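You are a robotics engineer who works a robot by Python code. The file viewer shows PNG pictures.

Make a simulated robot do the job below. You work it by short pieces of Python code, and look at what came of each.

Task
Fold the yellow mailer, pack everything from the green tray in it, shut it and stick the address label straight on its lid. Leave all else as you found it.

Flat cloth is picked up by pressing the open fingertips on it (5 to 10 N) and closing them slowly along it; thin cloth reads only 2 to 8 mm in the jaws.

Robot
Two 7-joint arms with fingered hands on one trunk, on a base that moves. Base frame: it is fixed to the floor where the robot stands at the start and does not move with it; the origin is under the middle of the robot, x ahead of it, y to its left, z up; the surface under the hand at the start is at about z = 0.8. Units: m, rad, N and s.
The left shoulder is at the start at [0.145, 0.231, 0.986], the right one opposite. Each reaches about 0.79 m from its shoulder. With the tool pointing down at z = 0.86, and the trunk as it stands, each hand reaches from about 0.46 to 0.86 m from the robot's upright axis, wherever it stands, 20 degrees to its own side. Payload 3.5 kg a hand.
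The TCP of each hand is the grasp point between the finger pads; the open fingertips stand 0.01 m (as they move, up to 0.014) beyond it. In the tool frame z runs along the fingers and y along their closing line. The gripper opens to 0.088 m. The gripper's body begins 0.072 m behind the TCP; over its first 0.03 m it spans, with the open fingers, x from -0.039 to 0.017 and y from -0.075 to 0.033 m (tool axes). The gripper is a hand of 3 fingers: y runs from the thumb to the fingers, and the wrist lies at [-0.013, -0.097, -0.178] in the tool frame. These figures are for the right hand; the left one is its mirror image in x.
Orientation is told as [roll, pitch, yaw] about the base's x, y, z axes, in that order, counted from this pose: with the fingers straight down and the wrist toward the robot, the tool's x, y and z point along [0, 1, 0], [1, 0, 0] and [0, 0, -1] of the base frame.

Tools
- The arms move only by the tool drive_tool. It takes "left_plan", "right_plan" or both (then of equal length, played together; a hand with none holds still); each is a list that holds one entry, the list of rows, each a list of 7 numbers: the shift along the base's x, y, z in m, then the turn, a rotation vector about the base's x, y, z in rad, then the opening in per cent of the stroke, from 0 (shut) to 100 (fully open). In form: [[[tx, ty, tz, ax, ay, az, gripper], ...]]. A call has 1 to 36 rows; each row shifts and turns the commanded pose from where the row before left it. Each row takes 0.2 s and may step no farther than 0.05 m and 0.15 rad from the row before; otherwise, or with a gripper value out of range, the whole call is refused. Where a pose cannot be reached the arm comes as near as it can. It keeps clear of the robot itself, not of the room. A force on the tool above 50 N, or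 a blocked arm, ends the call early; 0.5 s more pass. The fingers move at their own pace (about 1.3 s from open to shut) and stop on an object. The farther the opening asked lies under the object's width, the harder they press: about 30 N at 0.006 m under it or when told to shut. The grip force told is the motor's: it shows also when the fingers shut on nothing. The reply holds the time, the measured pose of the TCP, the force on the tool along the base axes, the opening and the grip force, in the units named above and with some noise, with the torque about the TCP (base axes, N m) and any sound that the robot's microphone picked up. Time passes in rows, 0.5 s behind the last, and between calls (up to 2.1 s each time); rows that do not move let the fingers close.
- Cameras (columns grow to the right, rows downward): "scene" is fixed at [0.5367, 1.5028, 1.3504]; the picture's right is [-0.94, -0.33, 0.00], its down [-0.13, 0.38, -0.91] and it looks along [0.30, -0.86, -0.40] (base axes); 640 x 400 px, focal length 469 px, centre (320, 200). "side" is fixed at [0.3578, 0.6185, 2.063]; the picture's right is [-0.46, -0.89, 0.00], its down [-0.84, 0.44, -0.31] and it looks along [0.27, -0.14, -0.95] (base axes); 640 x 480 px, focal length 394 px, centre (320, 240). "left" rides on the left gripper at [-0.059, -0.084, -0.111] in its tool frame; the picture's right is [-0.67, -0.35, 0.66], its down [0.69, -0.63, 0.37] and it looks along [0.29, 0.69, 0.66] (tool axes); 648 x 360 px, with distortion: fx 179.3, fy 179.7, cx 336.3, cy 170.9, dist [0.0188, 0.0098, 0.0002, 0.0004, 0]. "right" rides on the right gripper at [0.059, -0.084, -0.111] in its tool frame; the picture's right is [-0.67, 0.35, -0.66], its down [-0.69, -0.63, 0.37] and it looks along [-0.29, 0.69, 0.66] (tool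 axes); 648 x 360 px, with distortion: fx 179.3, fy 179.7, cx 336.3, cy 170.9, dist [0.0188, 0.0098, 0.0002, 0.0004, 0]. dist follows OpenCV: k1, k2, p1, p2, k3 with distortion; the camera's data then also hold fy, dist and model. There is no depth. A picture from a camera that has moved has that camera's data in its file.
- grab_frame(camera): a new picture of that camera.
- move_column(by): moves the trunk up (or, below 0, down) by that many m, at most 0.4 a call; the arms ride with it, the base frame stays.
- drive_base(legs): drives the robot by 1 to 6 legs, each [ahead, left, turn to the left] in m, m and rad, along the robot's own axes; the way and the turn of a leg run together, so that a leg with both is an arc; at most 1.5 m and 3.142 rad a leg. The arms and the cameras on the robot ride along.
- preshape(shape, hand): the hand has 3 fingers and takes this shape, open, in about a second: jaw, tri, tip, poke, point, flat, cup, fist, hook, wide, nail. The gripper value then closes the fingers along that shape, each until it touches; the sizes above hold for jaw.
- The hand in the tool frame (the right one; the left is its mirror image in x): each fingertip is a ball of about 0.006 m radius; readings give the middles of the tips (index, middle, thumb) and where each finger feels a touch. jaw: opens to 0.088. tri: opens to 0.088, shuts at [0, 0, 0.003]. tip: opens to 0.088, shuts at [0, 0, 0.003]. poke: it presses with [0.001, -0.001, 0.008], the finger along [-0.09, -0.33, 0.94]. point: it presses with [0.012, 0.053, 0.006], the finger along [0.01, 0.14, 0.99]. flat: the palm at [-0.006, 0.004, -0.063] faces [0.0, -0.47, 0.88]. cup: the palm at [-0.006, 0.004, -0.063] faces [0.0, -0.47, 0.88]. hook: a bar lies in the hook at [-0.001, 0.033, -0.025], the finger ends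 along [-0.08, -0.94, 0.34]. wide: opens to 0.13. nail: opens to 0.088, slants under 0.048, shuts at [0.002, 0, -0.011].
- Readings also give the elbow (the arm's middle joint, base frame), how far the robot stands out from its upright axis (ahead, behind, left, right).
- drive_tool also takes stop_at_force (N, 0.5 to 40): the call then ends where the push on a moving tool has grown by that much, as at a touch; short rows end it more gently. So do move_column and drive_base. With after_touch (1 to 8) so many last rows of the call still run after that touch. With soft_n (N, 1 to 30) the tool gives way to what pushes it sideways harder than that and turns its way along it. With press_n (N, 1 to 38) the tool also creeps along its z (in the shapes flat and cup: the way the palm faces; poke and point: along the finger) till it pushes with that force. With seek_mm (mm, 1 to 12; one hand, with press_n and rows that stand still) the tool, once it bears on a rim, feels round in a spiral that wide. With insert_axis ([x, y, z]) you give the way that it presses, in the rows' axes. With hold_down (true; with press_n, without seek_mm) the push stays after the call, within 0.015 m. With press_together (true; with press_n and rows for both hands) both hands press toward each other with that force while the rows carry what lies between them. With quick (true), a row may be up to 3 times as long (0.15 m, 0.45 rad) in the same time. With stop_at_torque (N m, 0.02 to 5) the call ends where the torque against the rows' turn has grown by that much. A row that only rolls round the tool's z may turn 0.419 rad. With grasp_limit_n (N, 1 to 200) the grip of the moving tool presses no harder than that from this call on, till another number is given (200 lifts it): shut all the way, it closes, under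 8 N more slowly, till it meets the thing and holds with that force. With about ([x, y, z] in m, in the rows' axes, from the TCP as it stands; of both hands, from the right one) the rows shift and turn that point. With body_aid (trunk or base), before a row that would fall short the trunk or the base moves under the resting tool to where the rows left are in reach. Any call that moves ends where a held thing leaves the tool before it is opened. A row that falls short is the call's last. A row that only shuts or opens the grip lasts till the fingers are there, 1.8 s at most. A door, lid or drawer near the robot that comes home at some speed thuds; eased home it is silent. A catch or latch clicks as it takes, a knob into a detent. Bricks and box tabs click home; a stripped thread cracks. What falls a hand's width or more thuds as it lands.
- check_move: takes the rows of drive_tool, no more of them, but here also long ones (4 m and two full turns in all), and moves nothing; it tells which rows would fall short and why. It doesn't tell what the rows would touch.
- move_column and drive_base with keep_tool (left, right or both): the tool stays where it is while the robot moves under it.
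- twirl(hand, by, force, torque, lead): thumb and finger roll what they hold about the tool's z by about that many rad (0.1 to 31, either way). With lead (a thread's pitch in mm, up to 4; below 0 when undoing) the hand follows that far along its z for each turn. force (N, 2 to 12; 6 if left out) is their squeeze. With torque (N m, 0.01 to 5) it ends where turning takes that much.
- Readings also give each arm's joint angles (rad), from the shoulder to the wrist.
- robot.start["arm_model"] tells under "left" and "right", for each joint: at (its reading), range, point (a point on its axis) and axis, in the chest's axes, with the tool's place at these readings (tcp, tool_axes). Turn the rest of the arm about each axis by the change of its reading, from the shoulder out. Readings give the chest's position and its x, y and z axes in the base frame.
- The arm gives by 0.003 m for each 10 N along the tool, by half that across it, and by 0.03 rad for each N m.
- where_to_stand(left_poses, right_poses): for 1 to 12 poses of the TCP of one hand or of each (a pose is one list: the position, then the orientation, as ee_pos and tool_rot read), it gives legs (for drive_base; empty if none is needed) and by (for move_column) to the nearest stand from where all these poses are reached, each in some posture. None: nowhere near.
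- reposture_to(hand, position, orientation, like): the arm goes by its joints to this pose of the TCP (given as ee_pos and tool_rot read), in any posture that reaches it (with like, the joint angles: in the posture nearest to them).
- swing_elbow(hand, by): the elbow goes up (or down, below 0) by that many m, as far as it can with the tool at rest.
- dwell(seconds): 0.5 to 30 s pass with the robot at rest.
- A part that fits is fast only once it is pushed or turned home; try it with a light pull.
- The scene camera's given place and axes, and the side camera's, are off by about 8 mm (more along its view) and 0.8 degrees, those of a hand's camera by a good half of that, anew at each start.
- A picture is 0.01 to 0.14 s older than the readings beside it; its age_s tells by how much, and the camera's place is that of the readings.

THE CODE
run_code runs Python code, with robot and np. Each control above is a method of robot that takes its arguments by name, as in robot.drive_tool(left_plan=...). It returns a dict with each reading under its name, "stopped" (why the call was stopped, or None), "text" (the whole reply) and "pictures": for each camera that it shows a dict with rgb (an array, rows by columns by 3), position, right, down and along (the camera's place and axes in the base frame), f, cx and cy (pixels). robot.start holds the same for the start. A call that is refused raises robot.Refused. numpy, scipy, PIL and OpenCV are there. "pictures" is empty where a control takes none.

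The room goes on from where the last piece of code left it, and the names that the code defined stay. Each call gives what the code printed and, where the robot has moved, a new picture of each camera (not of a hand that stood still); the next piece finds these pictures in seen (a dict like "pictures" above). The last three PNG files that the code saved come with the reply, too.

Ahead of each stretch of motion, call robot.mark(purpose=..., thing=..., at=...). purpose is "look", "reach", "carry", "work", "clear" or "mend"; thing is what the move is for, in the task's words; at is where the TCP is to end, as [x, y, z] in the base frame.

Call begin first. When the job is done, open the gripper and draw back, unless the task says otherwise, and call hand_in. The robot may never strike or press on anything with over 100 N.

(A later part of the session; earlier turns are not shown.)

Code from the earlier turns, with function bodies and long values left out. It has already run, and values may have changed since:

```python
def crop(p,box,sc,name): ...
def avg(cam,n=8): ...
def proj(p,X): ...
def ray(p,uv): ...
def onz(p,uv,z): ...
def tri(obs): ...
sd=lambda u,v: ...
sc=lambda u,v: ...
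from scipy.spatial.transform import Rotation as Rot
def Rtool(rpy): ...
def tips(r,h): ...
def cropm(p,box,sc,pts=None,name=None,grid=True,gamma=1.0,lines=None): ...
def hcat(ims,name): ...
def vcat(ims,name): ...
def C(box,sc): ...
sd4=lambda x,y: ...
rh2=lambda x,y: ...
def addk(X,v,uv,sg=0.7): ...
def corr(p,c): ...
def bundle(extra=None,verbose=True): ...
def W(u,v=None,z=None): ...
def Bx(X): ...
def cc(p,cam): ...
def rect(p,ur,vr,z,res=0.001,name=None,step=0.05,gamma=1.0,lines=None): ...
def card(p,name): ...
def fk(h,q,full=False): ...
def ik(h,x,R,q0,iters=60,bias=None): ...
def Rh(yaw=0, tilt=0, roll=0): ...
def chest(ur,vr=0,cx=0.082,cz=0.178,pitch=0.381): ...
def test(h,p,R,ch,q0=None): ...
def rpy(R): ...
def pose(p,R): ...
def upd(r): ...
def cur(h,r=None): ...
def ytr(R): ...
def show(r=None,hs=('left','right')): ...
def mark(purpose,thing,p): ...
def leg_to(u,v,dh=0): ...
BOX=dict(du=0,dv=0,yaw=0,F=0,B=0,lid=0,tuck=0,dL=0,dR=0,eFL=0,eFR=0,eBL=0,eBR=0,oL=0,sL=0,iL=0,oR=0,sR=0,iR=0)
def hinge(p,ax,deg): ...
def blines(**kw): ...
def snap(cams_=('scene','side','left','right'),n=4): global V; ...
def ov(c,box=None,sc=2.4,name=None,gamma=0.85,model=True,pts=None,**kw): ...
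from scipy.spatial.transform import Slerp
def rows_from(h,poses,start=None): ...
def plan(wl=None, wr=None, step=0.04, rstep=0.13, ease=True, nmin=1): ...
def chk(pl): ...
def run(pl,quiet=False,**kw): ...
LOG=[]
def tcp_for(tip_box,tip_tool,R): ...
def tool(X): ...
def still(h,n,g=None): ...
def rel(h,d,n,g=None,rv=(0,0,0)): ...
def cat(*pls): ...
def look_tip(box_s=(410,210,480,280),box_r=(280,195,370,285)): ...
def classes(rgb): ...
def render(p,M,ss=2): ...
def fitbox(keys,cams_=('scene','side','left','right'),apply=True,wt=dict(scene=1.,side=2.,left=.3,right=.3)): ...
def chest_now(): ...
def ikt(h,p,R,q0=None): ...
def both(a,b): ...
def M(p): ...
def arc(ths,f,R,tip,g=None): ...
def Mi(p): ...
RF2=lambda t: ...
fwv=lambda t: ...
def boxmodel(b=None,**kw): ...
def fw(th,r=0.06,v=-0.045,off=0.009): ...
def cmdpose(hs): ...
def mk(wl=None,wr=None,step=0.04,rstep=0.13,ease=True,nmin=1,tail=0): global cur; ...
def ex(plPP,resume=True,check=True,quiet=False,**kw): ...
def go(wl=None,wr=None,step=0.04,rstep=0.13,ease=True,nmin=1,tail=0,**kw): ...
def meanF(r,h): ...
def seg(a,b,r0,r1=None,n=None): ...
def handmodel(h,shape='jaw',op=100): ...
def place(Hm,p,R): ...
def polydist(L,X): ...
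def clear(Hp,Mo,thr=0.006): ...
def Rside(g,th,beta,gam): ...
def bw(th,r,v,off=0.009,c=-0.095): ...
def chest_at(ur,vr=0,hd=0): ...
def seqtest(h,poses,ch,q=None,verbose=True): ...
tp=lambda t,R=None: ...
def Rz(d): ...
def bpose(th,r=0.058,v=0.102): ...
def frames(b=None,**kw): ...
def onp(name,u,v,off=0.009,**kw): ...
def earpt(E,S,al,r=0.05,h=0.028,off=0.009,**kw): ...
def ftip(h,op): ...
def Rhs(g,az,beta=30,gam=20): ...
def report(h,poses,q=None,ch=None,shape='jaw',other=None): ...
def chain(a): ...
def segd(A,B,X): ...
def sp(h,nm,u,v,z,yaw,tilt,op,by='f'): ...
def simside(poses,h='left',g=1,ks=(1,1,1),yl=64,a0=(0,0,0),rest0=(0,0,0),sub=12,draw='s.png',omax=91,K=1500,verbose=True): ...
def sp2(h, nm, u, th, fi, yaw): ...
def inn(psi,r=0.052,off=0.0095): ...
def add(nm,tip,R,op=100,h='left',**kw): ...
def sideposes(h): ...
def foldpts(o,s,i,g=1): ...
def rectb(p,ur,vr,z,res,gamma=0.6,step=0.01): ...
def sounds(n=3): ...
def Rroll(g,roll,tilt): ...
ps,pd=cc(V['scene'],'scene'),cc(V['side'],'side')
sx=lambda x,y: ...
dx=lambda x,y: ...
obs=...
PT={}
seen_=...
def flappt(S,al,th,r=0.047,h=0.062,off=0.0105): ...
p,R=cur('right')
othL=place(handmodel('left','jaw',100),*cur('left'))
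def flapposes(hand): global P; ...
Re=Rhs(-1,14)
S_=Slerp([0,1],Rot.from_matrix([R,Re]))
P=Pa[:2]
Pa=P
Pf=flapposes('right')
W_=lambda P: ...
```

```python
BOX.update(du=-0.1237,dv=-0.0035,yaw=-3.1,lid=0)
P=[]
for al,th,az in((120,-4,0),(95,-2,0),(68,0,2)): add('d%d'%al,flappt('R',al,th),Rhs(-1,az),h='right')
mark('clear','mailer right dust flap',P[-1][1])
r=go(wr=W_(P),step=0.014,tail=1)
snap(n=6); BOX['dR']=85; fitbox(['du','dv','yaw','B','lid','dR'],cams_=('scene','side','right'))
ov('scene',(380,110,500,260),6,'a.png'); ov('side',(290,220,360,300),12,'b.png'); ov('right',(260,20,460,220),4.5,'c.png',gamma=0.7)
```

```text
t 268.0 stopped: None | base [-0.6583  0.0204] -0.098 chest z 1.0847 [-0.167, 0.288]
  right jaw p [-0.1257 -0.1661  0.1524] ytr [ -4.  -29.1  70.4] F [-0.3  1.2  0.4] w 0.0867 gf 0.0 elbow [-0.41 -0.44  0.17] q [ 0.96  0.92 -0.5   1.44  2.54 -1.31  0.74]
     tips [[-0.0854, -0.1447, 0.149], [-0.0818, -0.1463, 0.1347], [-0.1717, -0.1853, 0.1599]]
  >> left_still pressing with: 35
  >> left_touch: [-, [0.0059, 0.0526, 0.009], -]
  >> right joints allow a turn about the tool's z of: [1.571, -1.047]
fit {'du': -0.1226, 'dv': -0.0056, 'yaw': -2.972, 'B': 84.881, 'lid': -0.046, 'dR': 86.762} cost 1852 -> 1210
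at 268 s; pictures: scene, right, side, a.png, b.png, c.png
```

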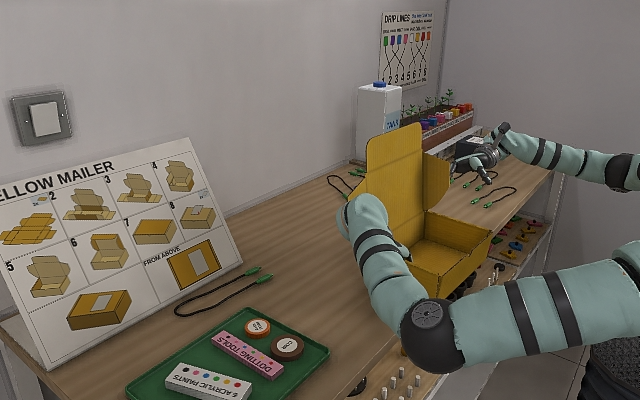

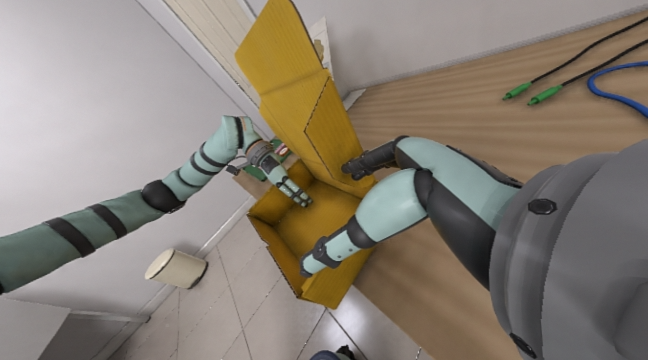

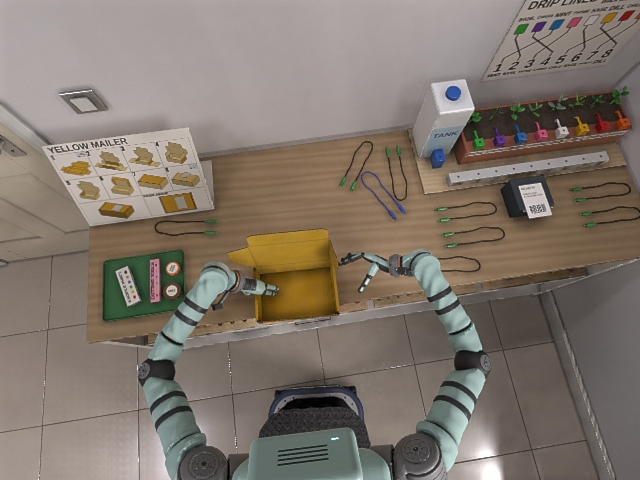

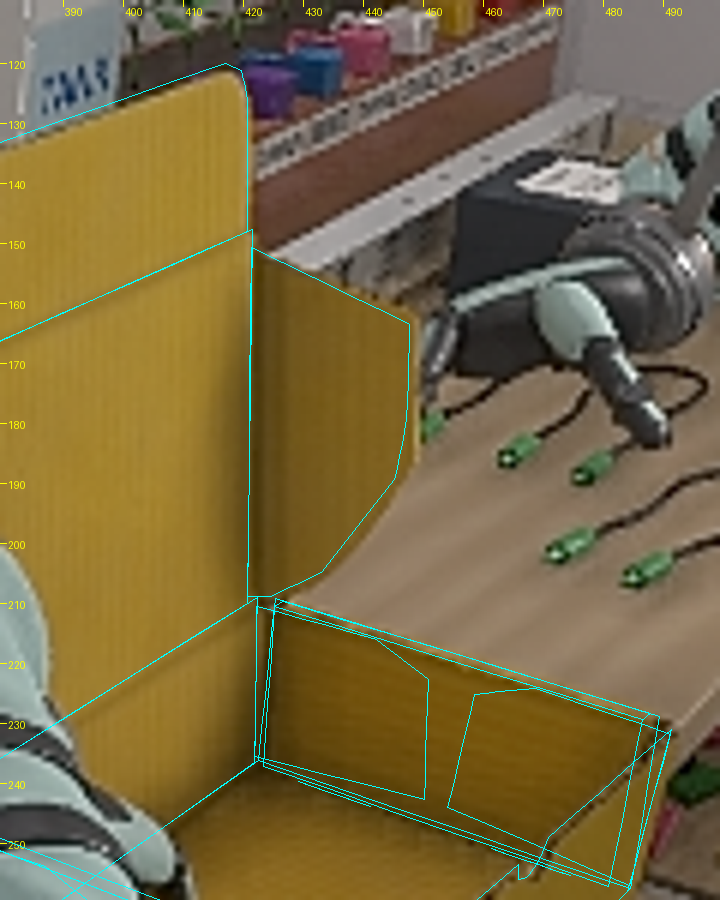

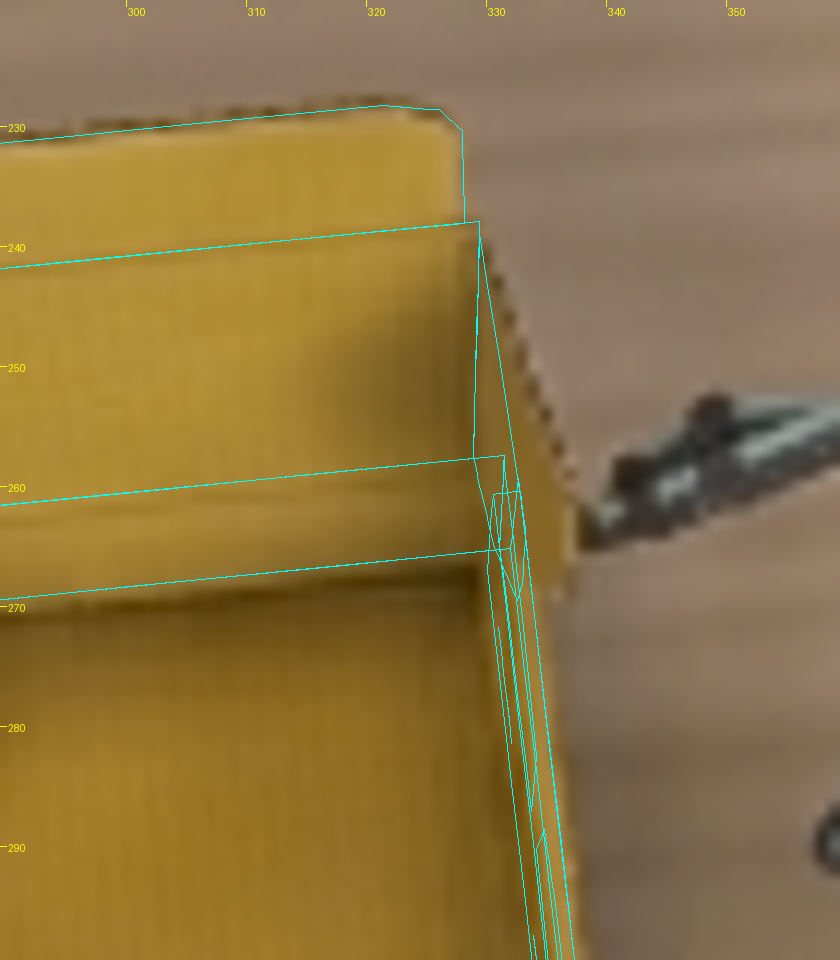

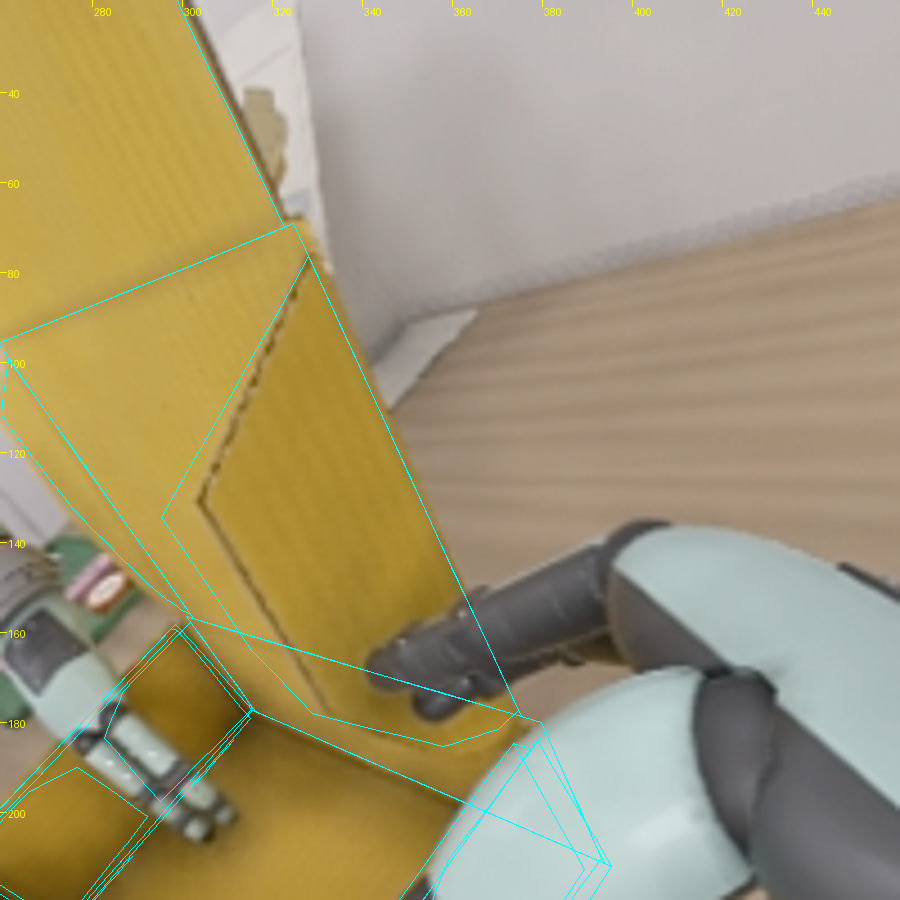

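```python
import inspect
print(BOX)
show()
```

```text
{'du': -0.1226, 'dv': -0.0056, 'yaw': -2.972, 'F': 85, 'B': 84.881, 'lid': -0.046, 'tuck': 0, 'dL': 0, 'dR': 86.762, 'eFL': 92, 'eFR': 90, 'eBL': 92, 'eBR': 90, 'oL': 90, 'sL': 90, 'iL': 90, 'oR': 90, 'sR': 90, 'iR': 90, 'dz': 0, 'pitch': 0, 'roll': 0}
t 268.0 stopped: None | base [-0.6583  0.0204] -0.098 chest z 1.0847 [-0.167, 0.288]
  left jaw p [-0.1001  0.1105  0.0113] ytr [-100.8    0.7    2.9] F [-1.4  6.6 34.4] w 0.0855 gf 0.1 elbow [-0.3   0.38  0.16] q [ 1.05  0.82 -0.67  1.46  2.11 -1.58 -0.58]
     tips [[-0.1138, 0.063, 0.0102], [-0.1004, 0.0594, 0.0092], [-0.0901, 0.16, 0.0098]]
  right jaw p [-0.1257 -0.1661  0.1524] ytr [ -4.  -29.1  70.4] F [-0.3  1.2  0.4] w 0.0867 gf 0.0 elbow [-0.41 -0.44  0.17] q [ 0.96  0.92 -0.5   1.44  2.54 -1.31  0.74]
     tips [[-0.0854, -0.1447, 0.149], [-0.0818, -0.1463, 0.1347], [-0.1717, -0.1853, 0.1599]]
  >> left_still pressing with: 35
  >> left_touch: [-, [0.0059, 0.0526, 0.009], -]
  >> right joints allow a turn about the tool's z of: [1.571, -1.047]
at 268 s; pictures: none, as the robot has not moved
```

```python
snap()
ims=[ov('scene',(230,120,480,330),3.0,model=False), ov('side',(170,150,420,360),3.0,model=False)]
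hcat(ims,'a.png')
ims=[ov('scene',(230,120,480,330),3.0,dR=75), ov('side',(170,150,420,360),3.0,dR=75)]
hcat(ims,'b.png')
ims=[ov('left',None,1.4,model=False), ov('right',None,1.4,model=False)]
hcat(ims,'c.png')
```

```text
at 268 s; pictures: a.png, b.png, c.png
```

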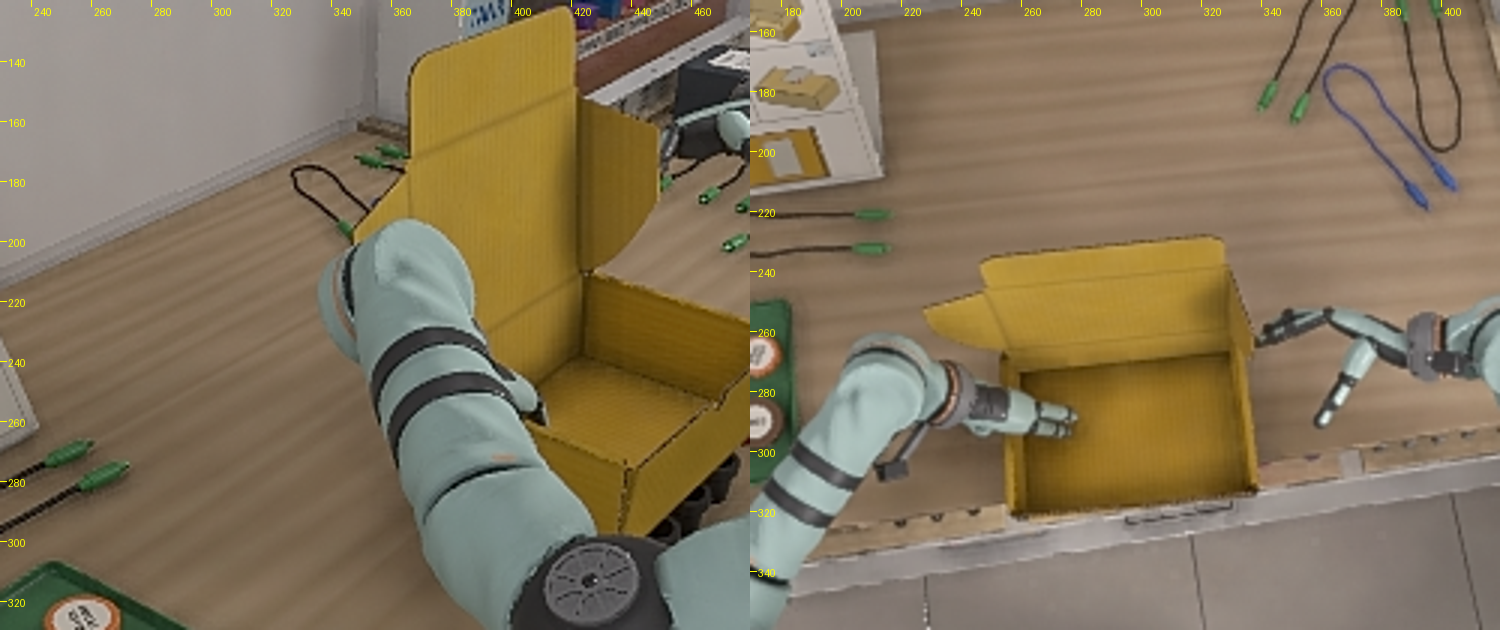

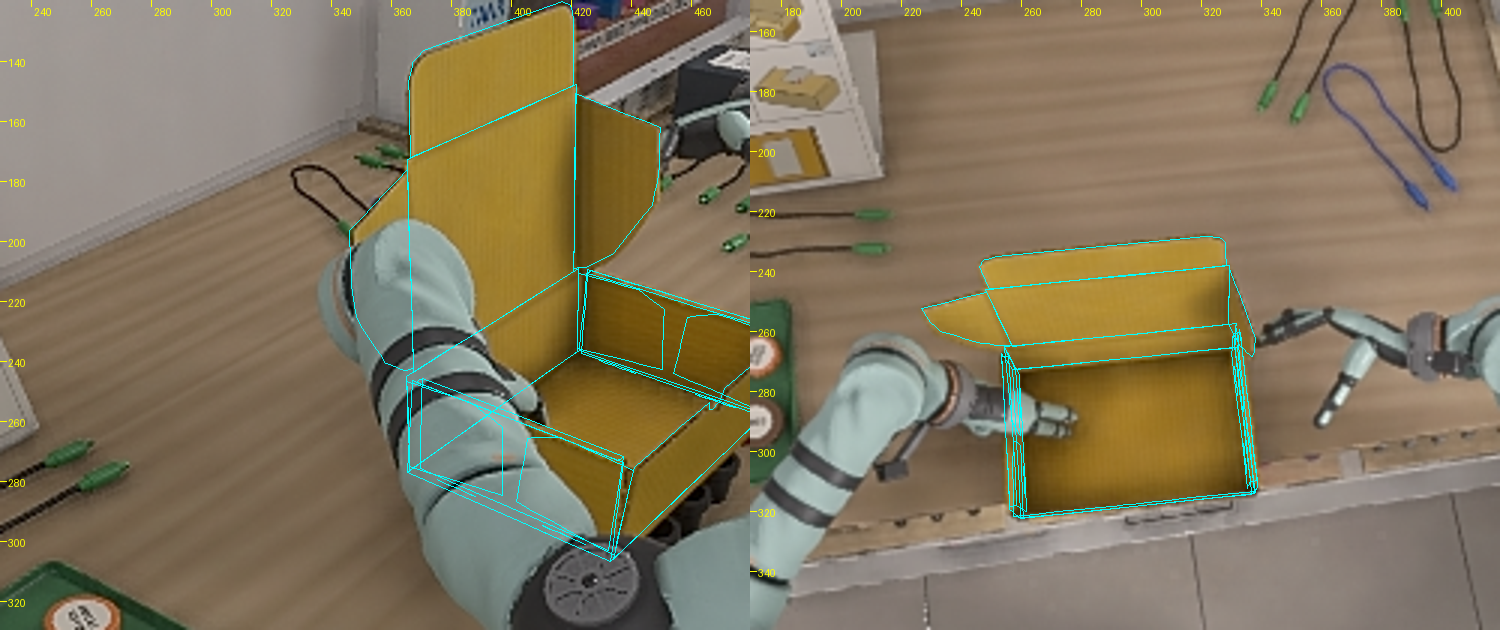

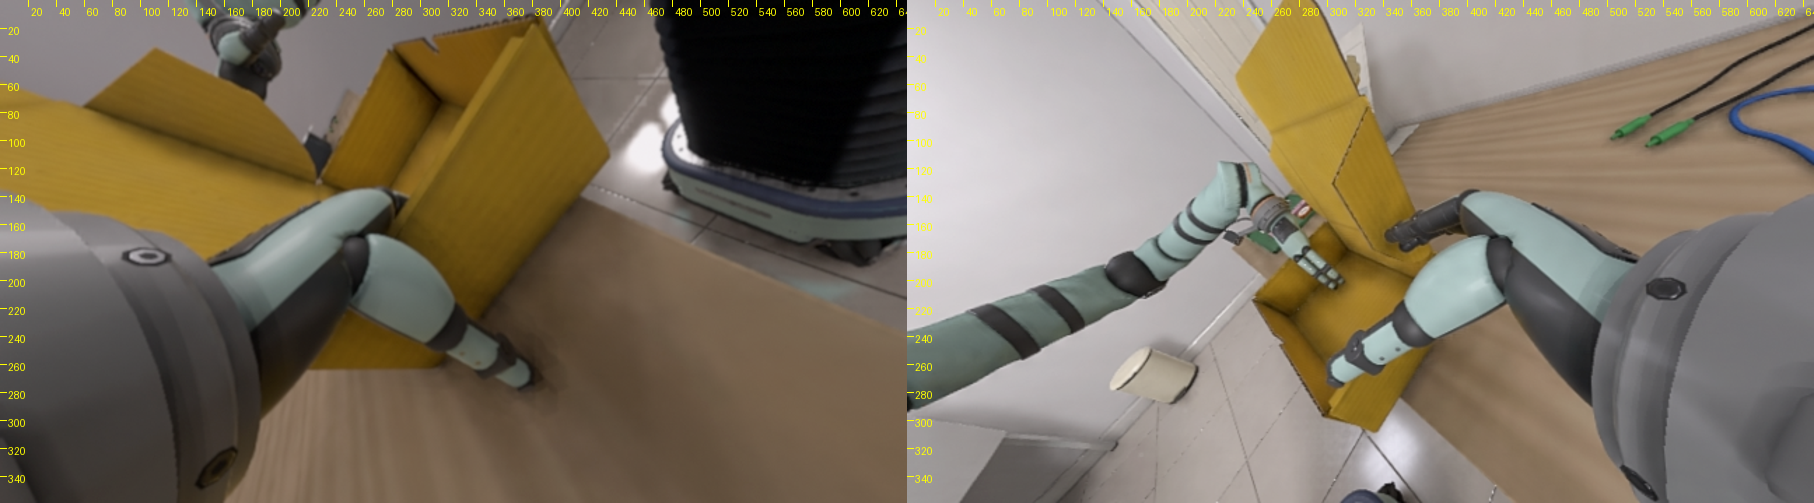

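```python
BOX['dR']=75
P=[]
for al,th,az in((85,0,3),(110,-3,2),(130,-7,0),(148,-11,0),(165,-14,0)):
    add('d%d'%al,flappt('R',al,th),Rhs(-1,az),h='right',dR=al,lid=BOX['lid']+th)
pl_,Rl_=cur('left')
q=report('right',P,other=place(handmodel('left','jaw',100),pl_,Rl_))
for r in LOG[-4:]: print(r['text'][:900]); print('---')
```

```text
d85 p [-0.127 -0.154  0.153] e 0.0 [ 0.96  0.92 -0.52  1.49  2.49 -1.24  0.78] elb [-0.41 -0.44  0.16] m 0.37 {'index-dR': 1}  hands 208
d110 p [-0.124 -0.134  0.156] e 0.0 [ 1.    0.88 -0.54  1.48  2.46 -1.23  0.79] elb [-0.4  -0.43  0.16] m 0.4 {'index-dR': 2}  hands 191
d130 p [-0.113 -0.12   0.157] e 0.0 [ 1.06  0.83 -0.57  1.4   2.48 -1.27  0.78] elb [-0.38 -0.41  0.17] m 0.39 {'index-dR': 2, 'middle-dR': 4}  hands 179
d148 p [-0.099 -0.109  0.156] e 0.0 [ 1.1   0.78 -0.59  1.33  2.47 -1.28  0.77] elb [-0.37 -0.4   0.17] m 0.4 {'index-dR': 0, 'middle-dR': 3}  hands 171
d165 p [-0.084 -0.101  0.153] e 0.0 [ 1.14  0.73 -0.6   1.24  2.47 -1.3   0.75] elb [-0.36 -0.39  0.17] m 0.4 {'index-lid': 3, 'index-dR': -2, 'middle-lid': 3, 'middle-dR': 0}  hands 168
time_s: 256.9
left_ee_pos: [0.6556, 0.6837, 0.8112]
left_tool_rot: [0.05, -0.011, -2.08]
left_contact_force: [0.8, 4.4, 35.3]
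left_mean force: [0.78, 3.0, 32.21]
left_still pressing with: 35
left_wrist_torque: [-1.67, 0.7, -0.05]
left_gripper_width: 0.0849
left_finger_force: 0.0
left_shape: jaw
left_fingertips: [[-0.0046, 0.0492, 0.0015], [0.0084, 0.0487, 0.0027], [0.0004, -0.0505, 0.0009]]
left_touch: [-, [0.0047, 0.0524, 0.0088], -]
left_joint angles: [1.047, 0.815, -0.668, 1.461, 2.105, -1.58, -0.581]
left_elbow: [0.5493, 1.0092, 0.9604]
right_ee_pos: [0.5617, 0.4694, 0.8218]
right_tool_rot: [-0.606, 0.058, 1.152]
right_contact_force: [0.3, 0.1, 0.6]
right_mean force: [0.26, 0.18, 0.85]
right_wrist_torque: [0.01, 0.04, 0.0]
right_gripper_width: 0.032
right_finger_force: 0.1
right_shape: jaw
right_fingertips: [[0.0048, 0.0209, 0.003], [-0.0102, 0.0209, 0.0035], [0.0001, -0.0219, 0.0014
---
time_s: 262.6
left_ee_pos: [0.6554, 0.6848, 0.8113]
left_tool_rot: [0.05, -0.013, -2.081]
left_contact_force: [-0.2, 6.8, 34.4]
left_still pressing with: 35
left_wrist_torque: [-1.63, 0.68, -0.14]
left_gripper_width: 0.0855
left_finger_force: 0.1
left_shape: jaw
left_fingertips: [[-0.0046, 0.0492, 0.0015], [0.0091, 0.0502, 0.0032], [0.0004, -0.0505, 0.0009]]
left_touch: [-, [0.0059, 0.053, 0.0089], -]
left_joint angles: [1.047, 0.817, -0.668, 1.461, 2.11, -1.583, -0.585]
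left_elbow: [0.5493, 1.0092, 0.9604]
right_ee_pos: [0.5889, 0.4021, 0.9482]
right_tool_rot: [1.264, 0.166, -0.087]
right_contact_force: [-0.9, -0.3, 0.2]
right_wrist_torque: [0.02, -0.04, 0.0]
right_gripper_width: 0.085
right_finger_force: 0.0
right_shape: jaw
right_fingertips: [[0.0053, 0.0484, 0.0034], [-0.0091, 0.0499, 0.0047], [-0.0004, -0.0504, 0.0012]]
right_joint angles: [1.005, 0.89, -0.515, 1.34, 2.419, -1.166, 
---
time_s: 266.1
left_ee_pos: [0.655, 0.6844, 0.8114]
left_tool_rot: [0.05, -0.012, -2.083]
left_contact_force: [-0.6, 6.9, 35.3]
left_mean force: [-0.36, 5.84, 34.37]
left_still pressing with: 35
left_wrist_torque: [-1.63, 0.69, -0.13]
left_gripper_width: 0.0855
left_finger_force: 0.1
left_shape: jaw
left_fingertips: [[-0.0046, 0.0492, 0.0015], [0.0091, 0.0502, 0.0032], [0.0004, -0.0505, 0.0009]]
left_touch: [-, [0.0057, 0.0523, 0.0093], -]
left_joint angles: [1.047, 0.817, -0.668, 1.461, 2.108, -1.583, -0.585]
left_elbow: [0.5487, 1.0066, 0.9613]
right_ee_pos: [0.5792, 0.4754, 0.9571]
right_tool_rot: [1.26, 0.178, 0.107]
right_contact_force: [-3.4, -1.2, -0.4]
right_mean force: [-2.45, -2.12, 0.45]
right_wrist_torque: [-0.04, 0.06, -0.1]
right_gripper_width: 0.0867
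right_finger_force: 0.0
right_shape: jaw
right_fingertips: [[0.0049, 0.0455, 0.0021], [-0.0091, 0.0492, 0.0029], [-0.0004, -0
---
time_s: 268.0
left_ee_pos: [0.6554, 0.6846, 0.8113]
left_tool_rot: [0.05, -0.013, -2.081]
left_contact_force: [0.8, 6.7, 34.4]
left_still pressing with: 35
left_wrist_torque: [-1.6, 0.69, -0.11]
left_gripper_width: 0.0855
left_finger_force: 0.1
left_shape: jaw
left_fingertips: [[-0.0046, 0.0492, 0.0015], [0.0091, 0.0502, 0.0032], [0.0004, -0.0505, 0.0009]]
left_touch: [-, [0.0059, 0.0526, 0.009], -]
left_joint angles: [1.047, 0.817, -0.667, 1.461, 2.108, -1.583, -0.585]
left_elbow: [0.5487, 1.0066, 0.9613]
right_ee_pos: [0.5438, 0.4302, 0.9524]
right_tool_rot: [1.269, 0.164, 0.093]
right_contact_force: [0.1, 1.2, 0.4]
right_wrist_torque: [-0.03, 0.0, 0.01]
right_gripper_width: 0.0867
right_finger_force: 0.0
right_shape: jaw
right_fingertips: [[0.0049, 0.0455, 0.0021], [-0.009, 0.0504, 0.0034], [-0.0004, -0.0504, 0.0012]]
right_joint angles: [0.965, 0.918, -0.501, 1.442, 2.539, -1.306, 0.
---
at 268 s; pictures: none, as the robot has not moved
```

```python
mark('work','mailer: right dust flap',P[-1][1])
r=go(None,W_(P),step=0.014,tail=15)
snap(('scene','side','right'),2)
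ims=[ov('scene',(300,110,500,280),3.0,dR=165,lid=-14), ov('side',(220,190,420,350),3.0,dR=165,lid=-14)]
hcat(ims,'a.png')
```

```text
t 272.5 stopped: None | base [-0.6582  0.0204] -0.098 chest z 1.0864 [-0.167, 0.288]
  right jaw p [-0.0856 -0.1023  0.1538] ytr [ -2.5 -29.2  70. ] F [-3.5 -2.2  0.9] w 0.0857 gf 0.1 elbow [-0.36 -0.39  0.17] q [ 1.13  0.74 -0.59  1.27  2.45 -1.29  0.75]
     tips [[-0.0432, -0.0781, 0.1497], [-0.0425, -0.0811, 0.1357], [-0.1311, -0.1226, 0.1615]]
  >> left_mean force: [3.83, 2.4, 34.87]
  >> left_still pressing with: 35
  >> left_touch: [-, [0.0062, 0.0526, 0.0095], -]
  >> right_mean force: [-4.28, -1.17, 0.77]
  >> right_touch: [-, [-0.0099, 0.0594, -0.0357], -]
  >> right joints allow a turn about the tool's z of: [1.571, -1.047]
at 273 s; pictures: scene, right, side, a.png
```

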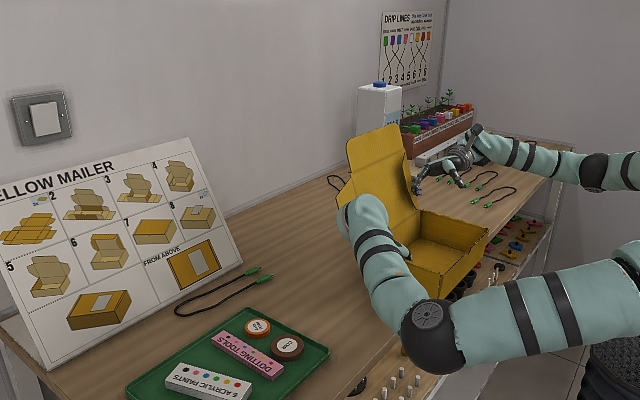

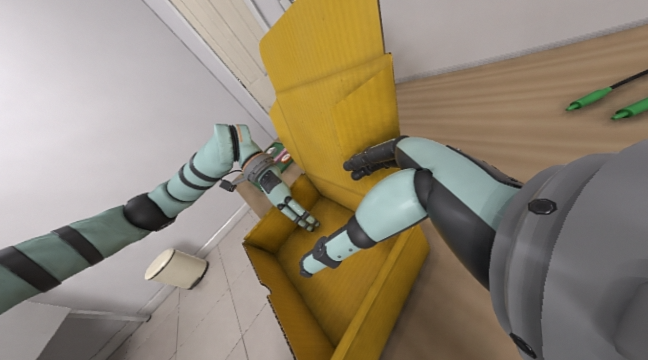

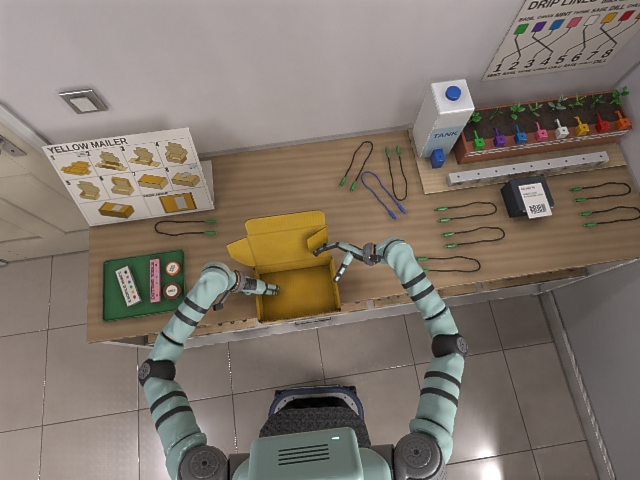

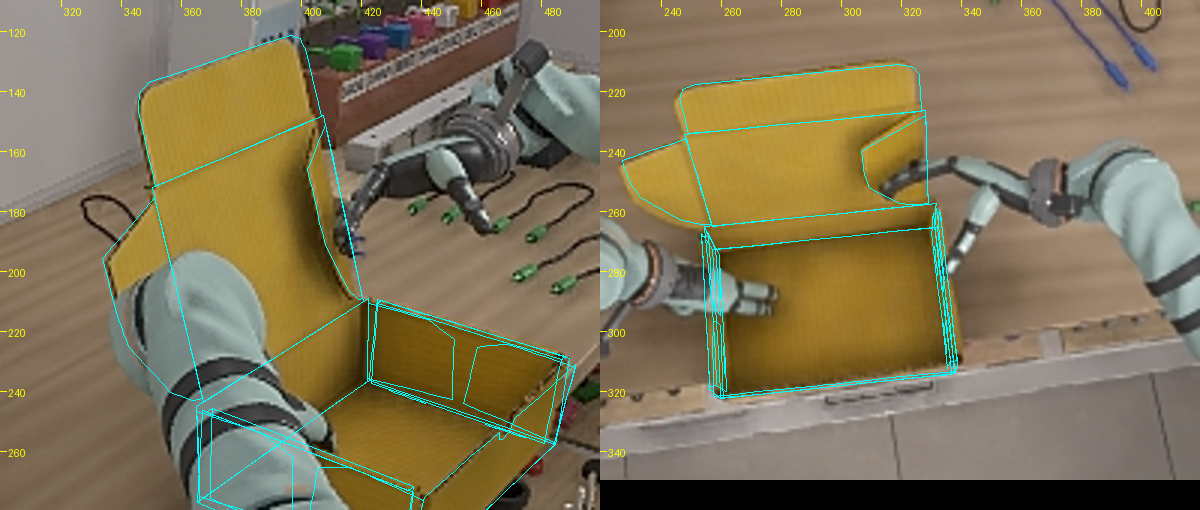

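```python
upd(robot.dwell(seconds=4)); print(meanF('right') if callable(meanF) else '')
P=[]
for al,th,az in((135,-8,0),(105,-2,2),(70,0,2)):
    add('d%d'%al,flappt('R',al,th,off=0.014),Rhs(-1,az),h='right',dR=al,lid=BOX['lid']+th)
mark('clear','mailer: right dust flap',P[-1][1])
r=go(None,W_(P),step=0.02)
snap(('scene','side','right','left'),4)
ims=[ov('scene',(330,110,480,260),4.0,dR=90), ov('side',(280,200,380,320),5.0,dR=90), ov('left',(20,0,260,160),3.0,dR=90)]
hcat(ims,'a.png')
```

```text
Traceback (most recent call last):
  File "code120", line 1, in <module>
    upd(robot.dwell(seconds=4)); print(meanF('right') if callable(meanF) else '')
                                       ~~~~~^^^^^^^^^
TypeError: meanF() missing 1 required positional argument: 'h'
at 277 s; pictures: scene, side
```

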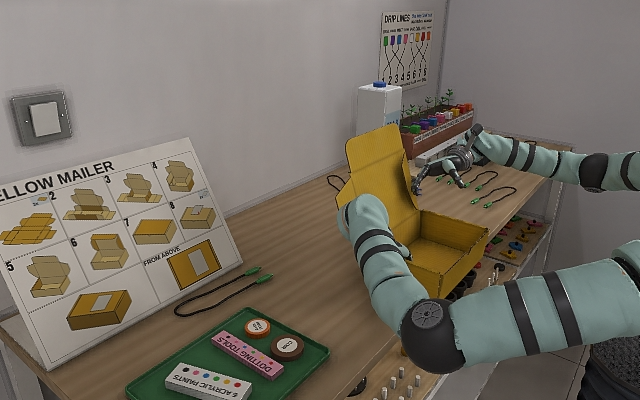

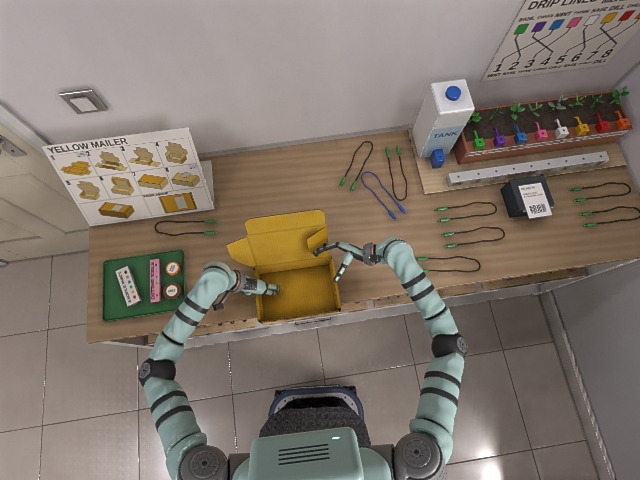

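```python
P=[]
for al,th,az in((135,-8,0),(105,-2,2),(70,0,2)):
    add('d%d'%al,flappt('R',al,th,off=0.014),Rhs(-1,az),h='right',dR=al,lid=BOX['lid']+th)
mark('clear','mailer: right dust flap',P[-1][1])
r=go(None,W_(P),step=0.02)
snap(('scene','side','right','left'),4)
ims=[ov('scene',(330,110,480,260),4.0,dR=90), ov('side',(280,200,380,320),5.0,dR=90), ov('left',(20,0,260,160),3.0,dR=90)]
hcat(ims,'a.png')
```

```text
t 278.6 stopped: None | base [-0.6582  0.0204] -0.098 chest z 1.0864 [-0.167, 0.288]
  right jaw p [-0.1224 -0.1692  0.1534] ytr [ -5.9 -31.3  70.1] F [0.  0.  0.3] w 0.0858 gf 0.0 elbow [-0.41 -0.44  0.17] q [ 0.98  0.92 -0.5   1.42  2.54 -1.33  0.76]
     tips [[-0.0794, -0.1461, 0.1489], [-0.0799, -0.1494, 0.1351], [-0.1683, -0.1883, 0.1616]]
  >> left_still pressing with: 35
  >> left_touch: [-, [0.0053, 0.052, 0.0087], -]
  >> right joints allow a turn about the tool's z of: [1.396, -1.047]
at 279 s; pictures: scene, right, side, a.png
```

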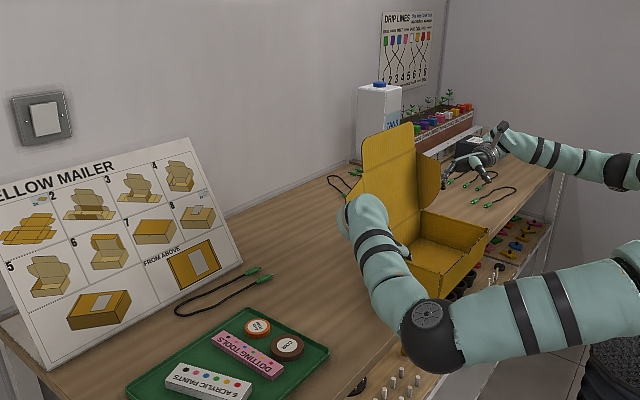

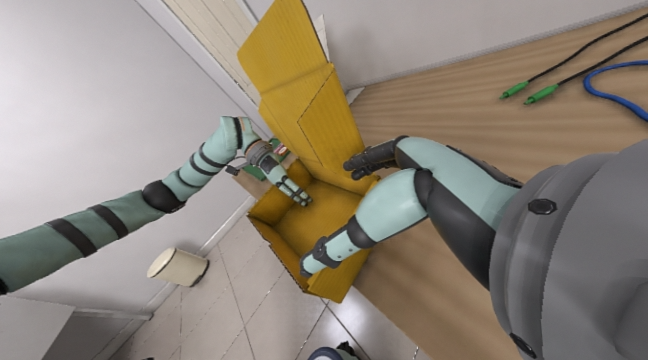

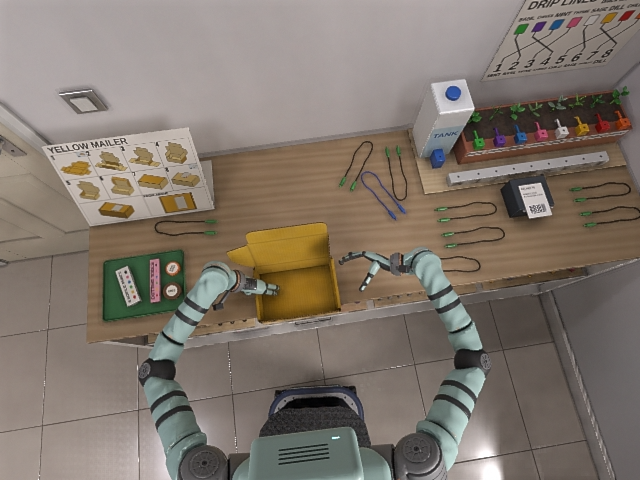

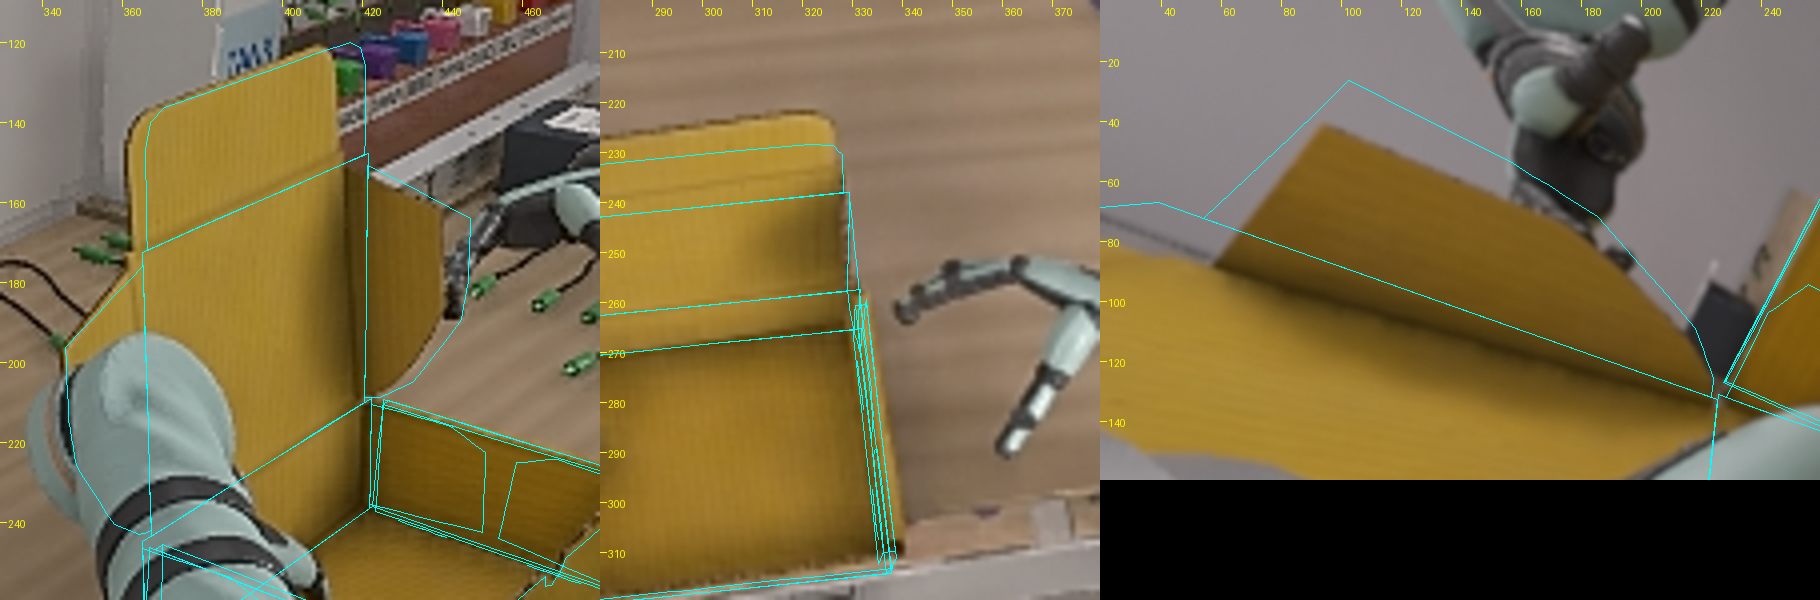

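```python
fitbox(['lid'],('scene','side'))
ims=[]
for a in (85,92,99):
    ims.append(ov('side',(305,215,350,285),8.0,dR=a))
ims.append(ov('side',(305,215,350,285),8.0,model=False))
hcat(ims,'a.png')
ims=[]
for a in (85,92,99):
    ims.append(ov('right',(240,30,400,200),3.2,dR=a))
hcat(ims,'b.png')
ims=[]
for a in (85,92,99):
    ims.append(ov('scene',(390,130,460,220),6,dR=a))
hcat(ims,'c.png')
```

```text
fit {'lid': -3.3272} cost 2545 -> 1811
at 279 s; pictures: a.png, b.png, c.png
```

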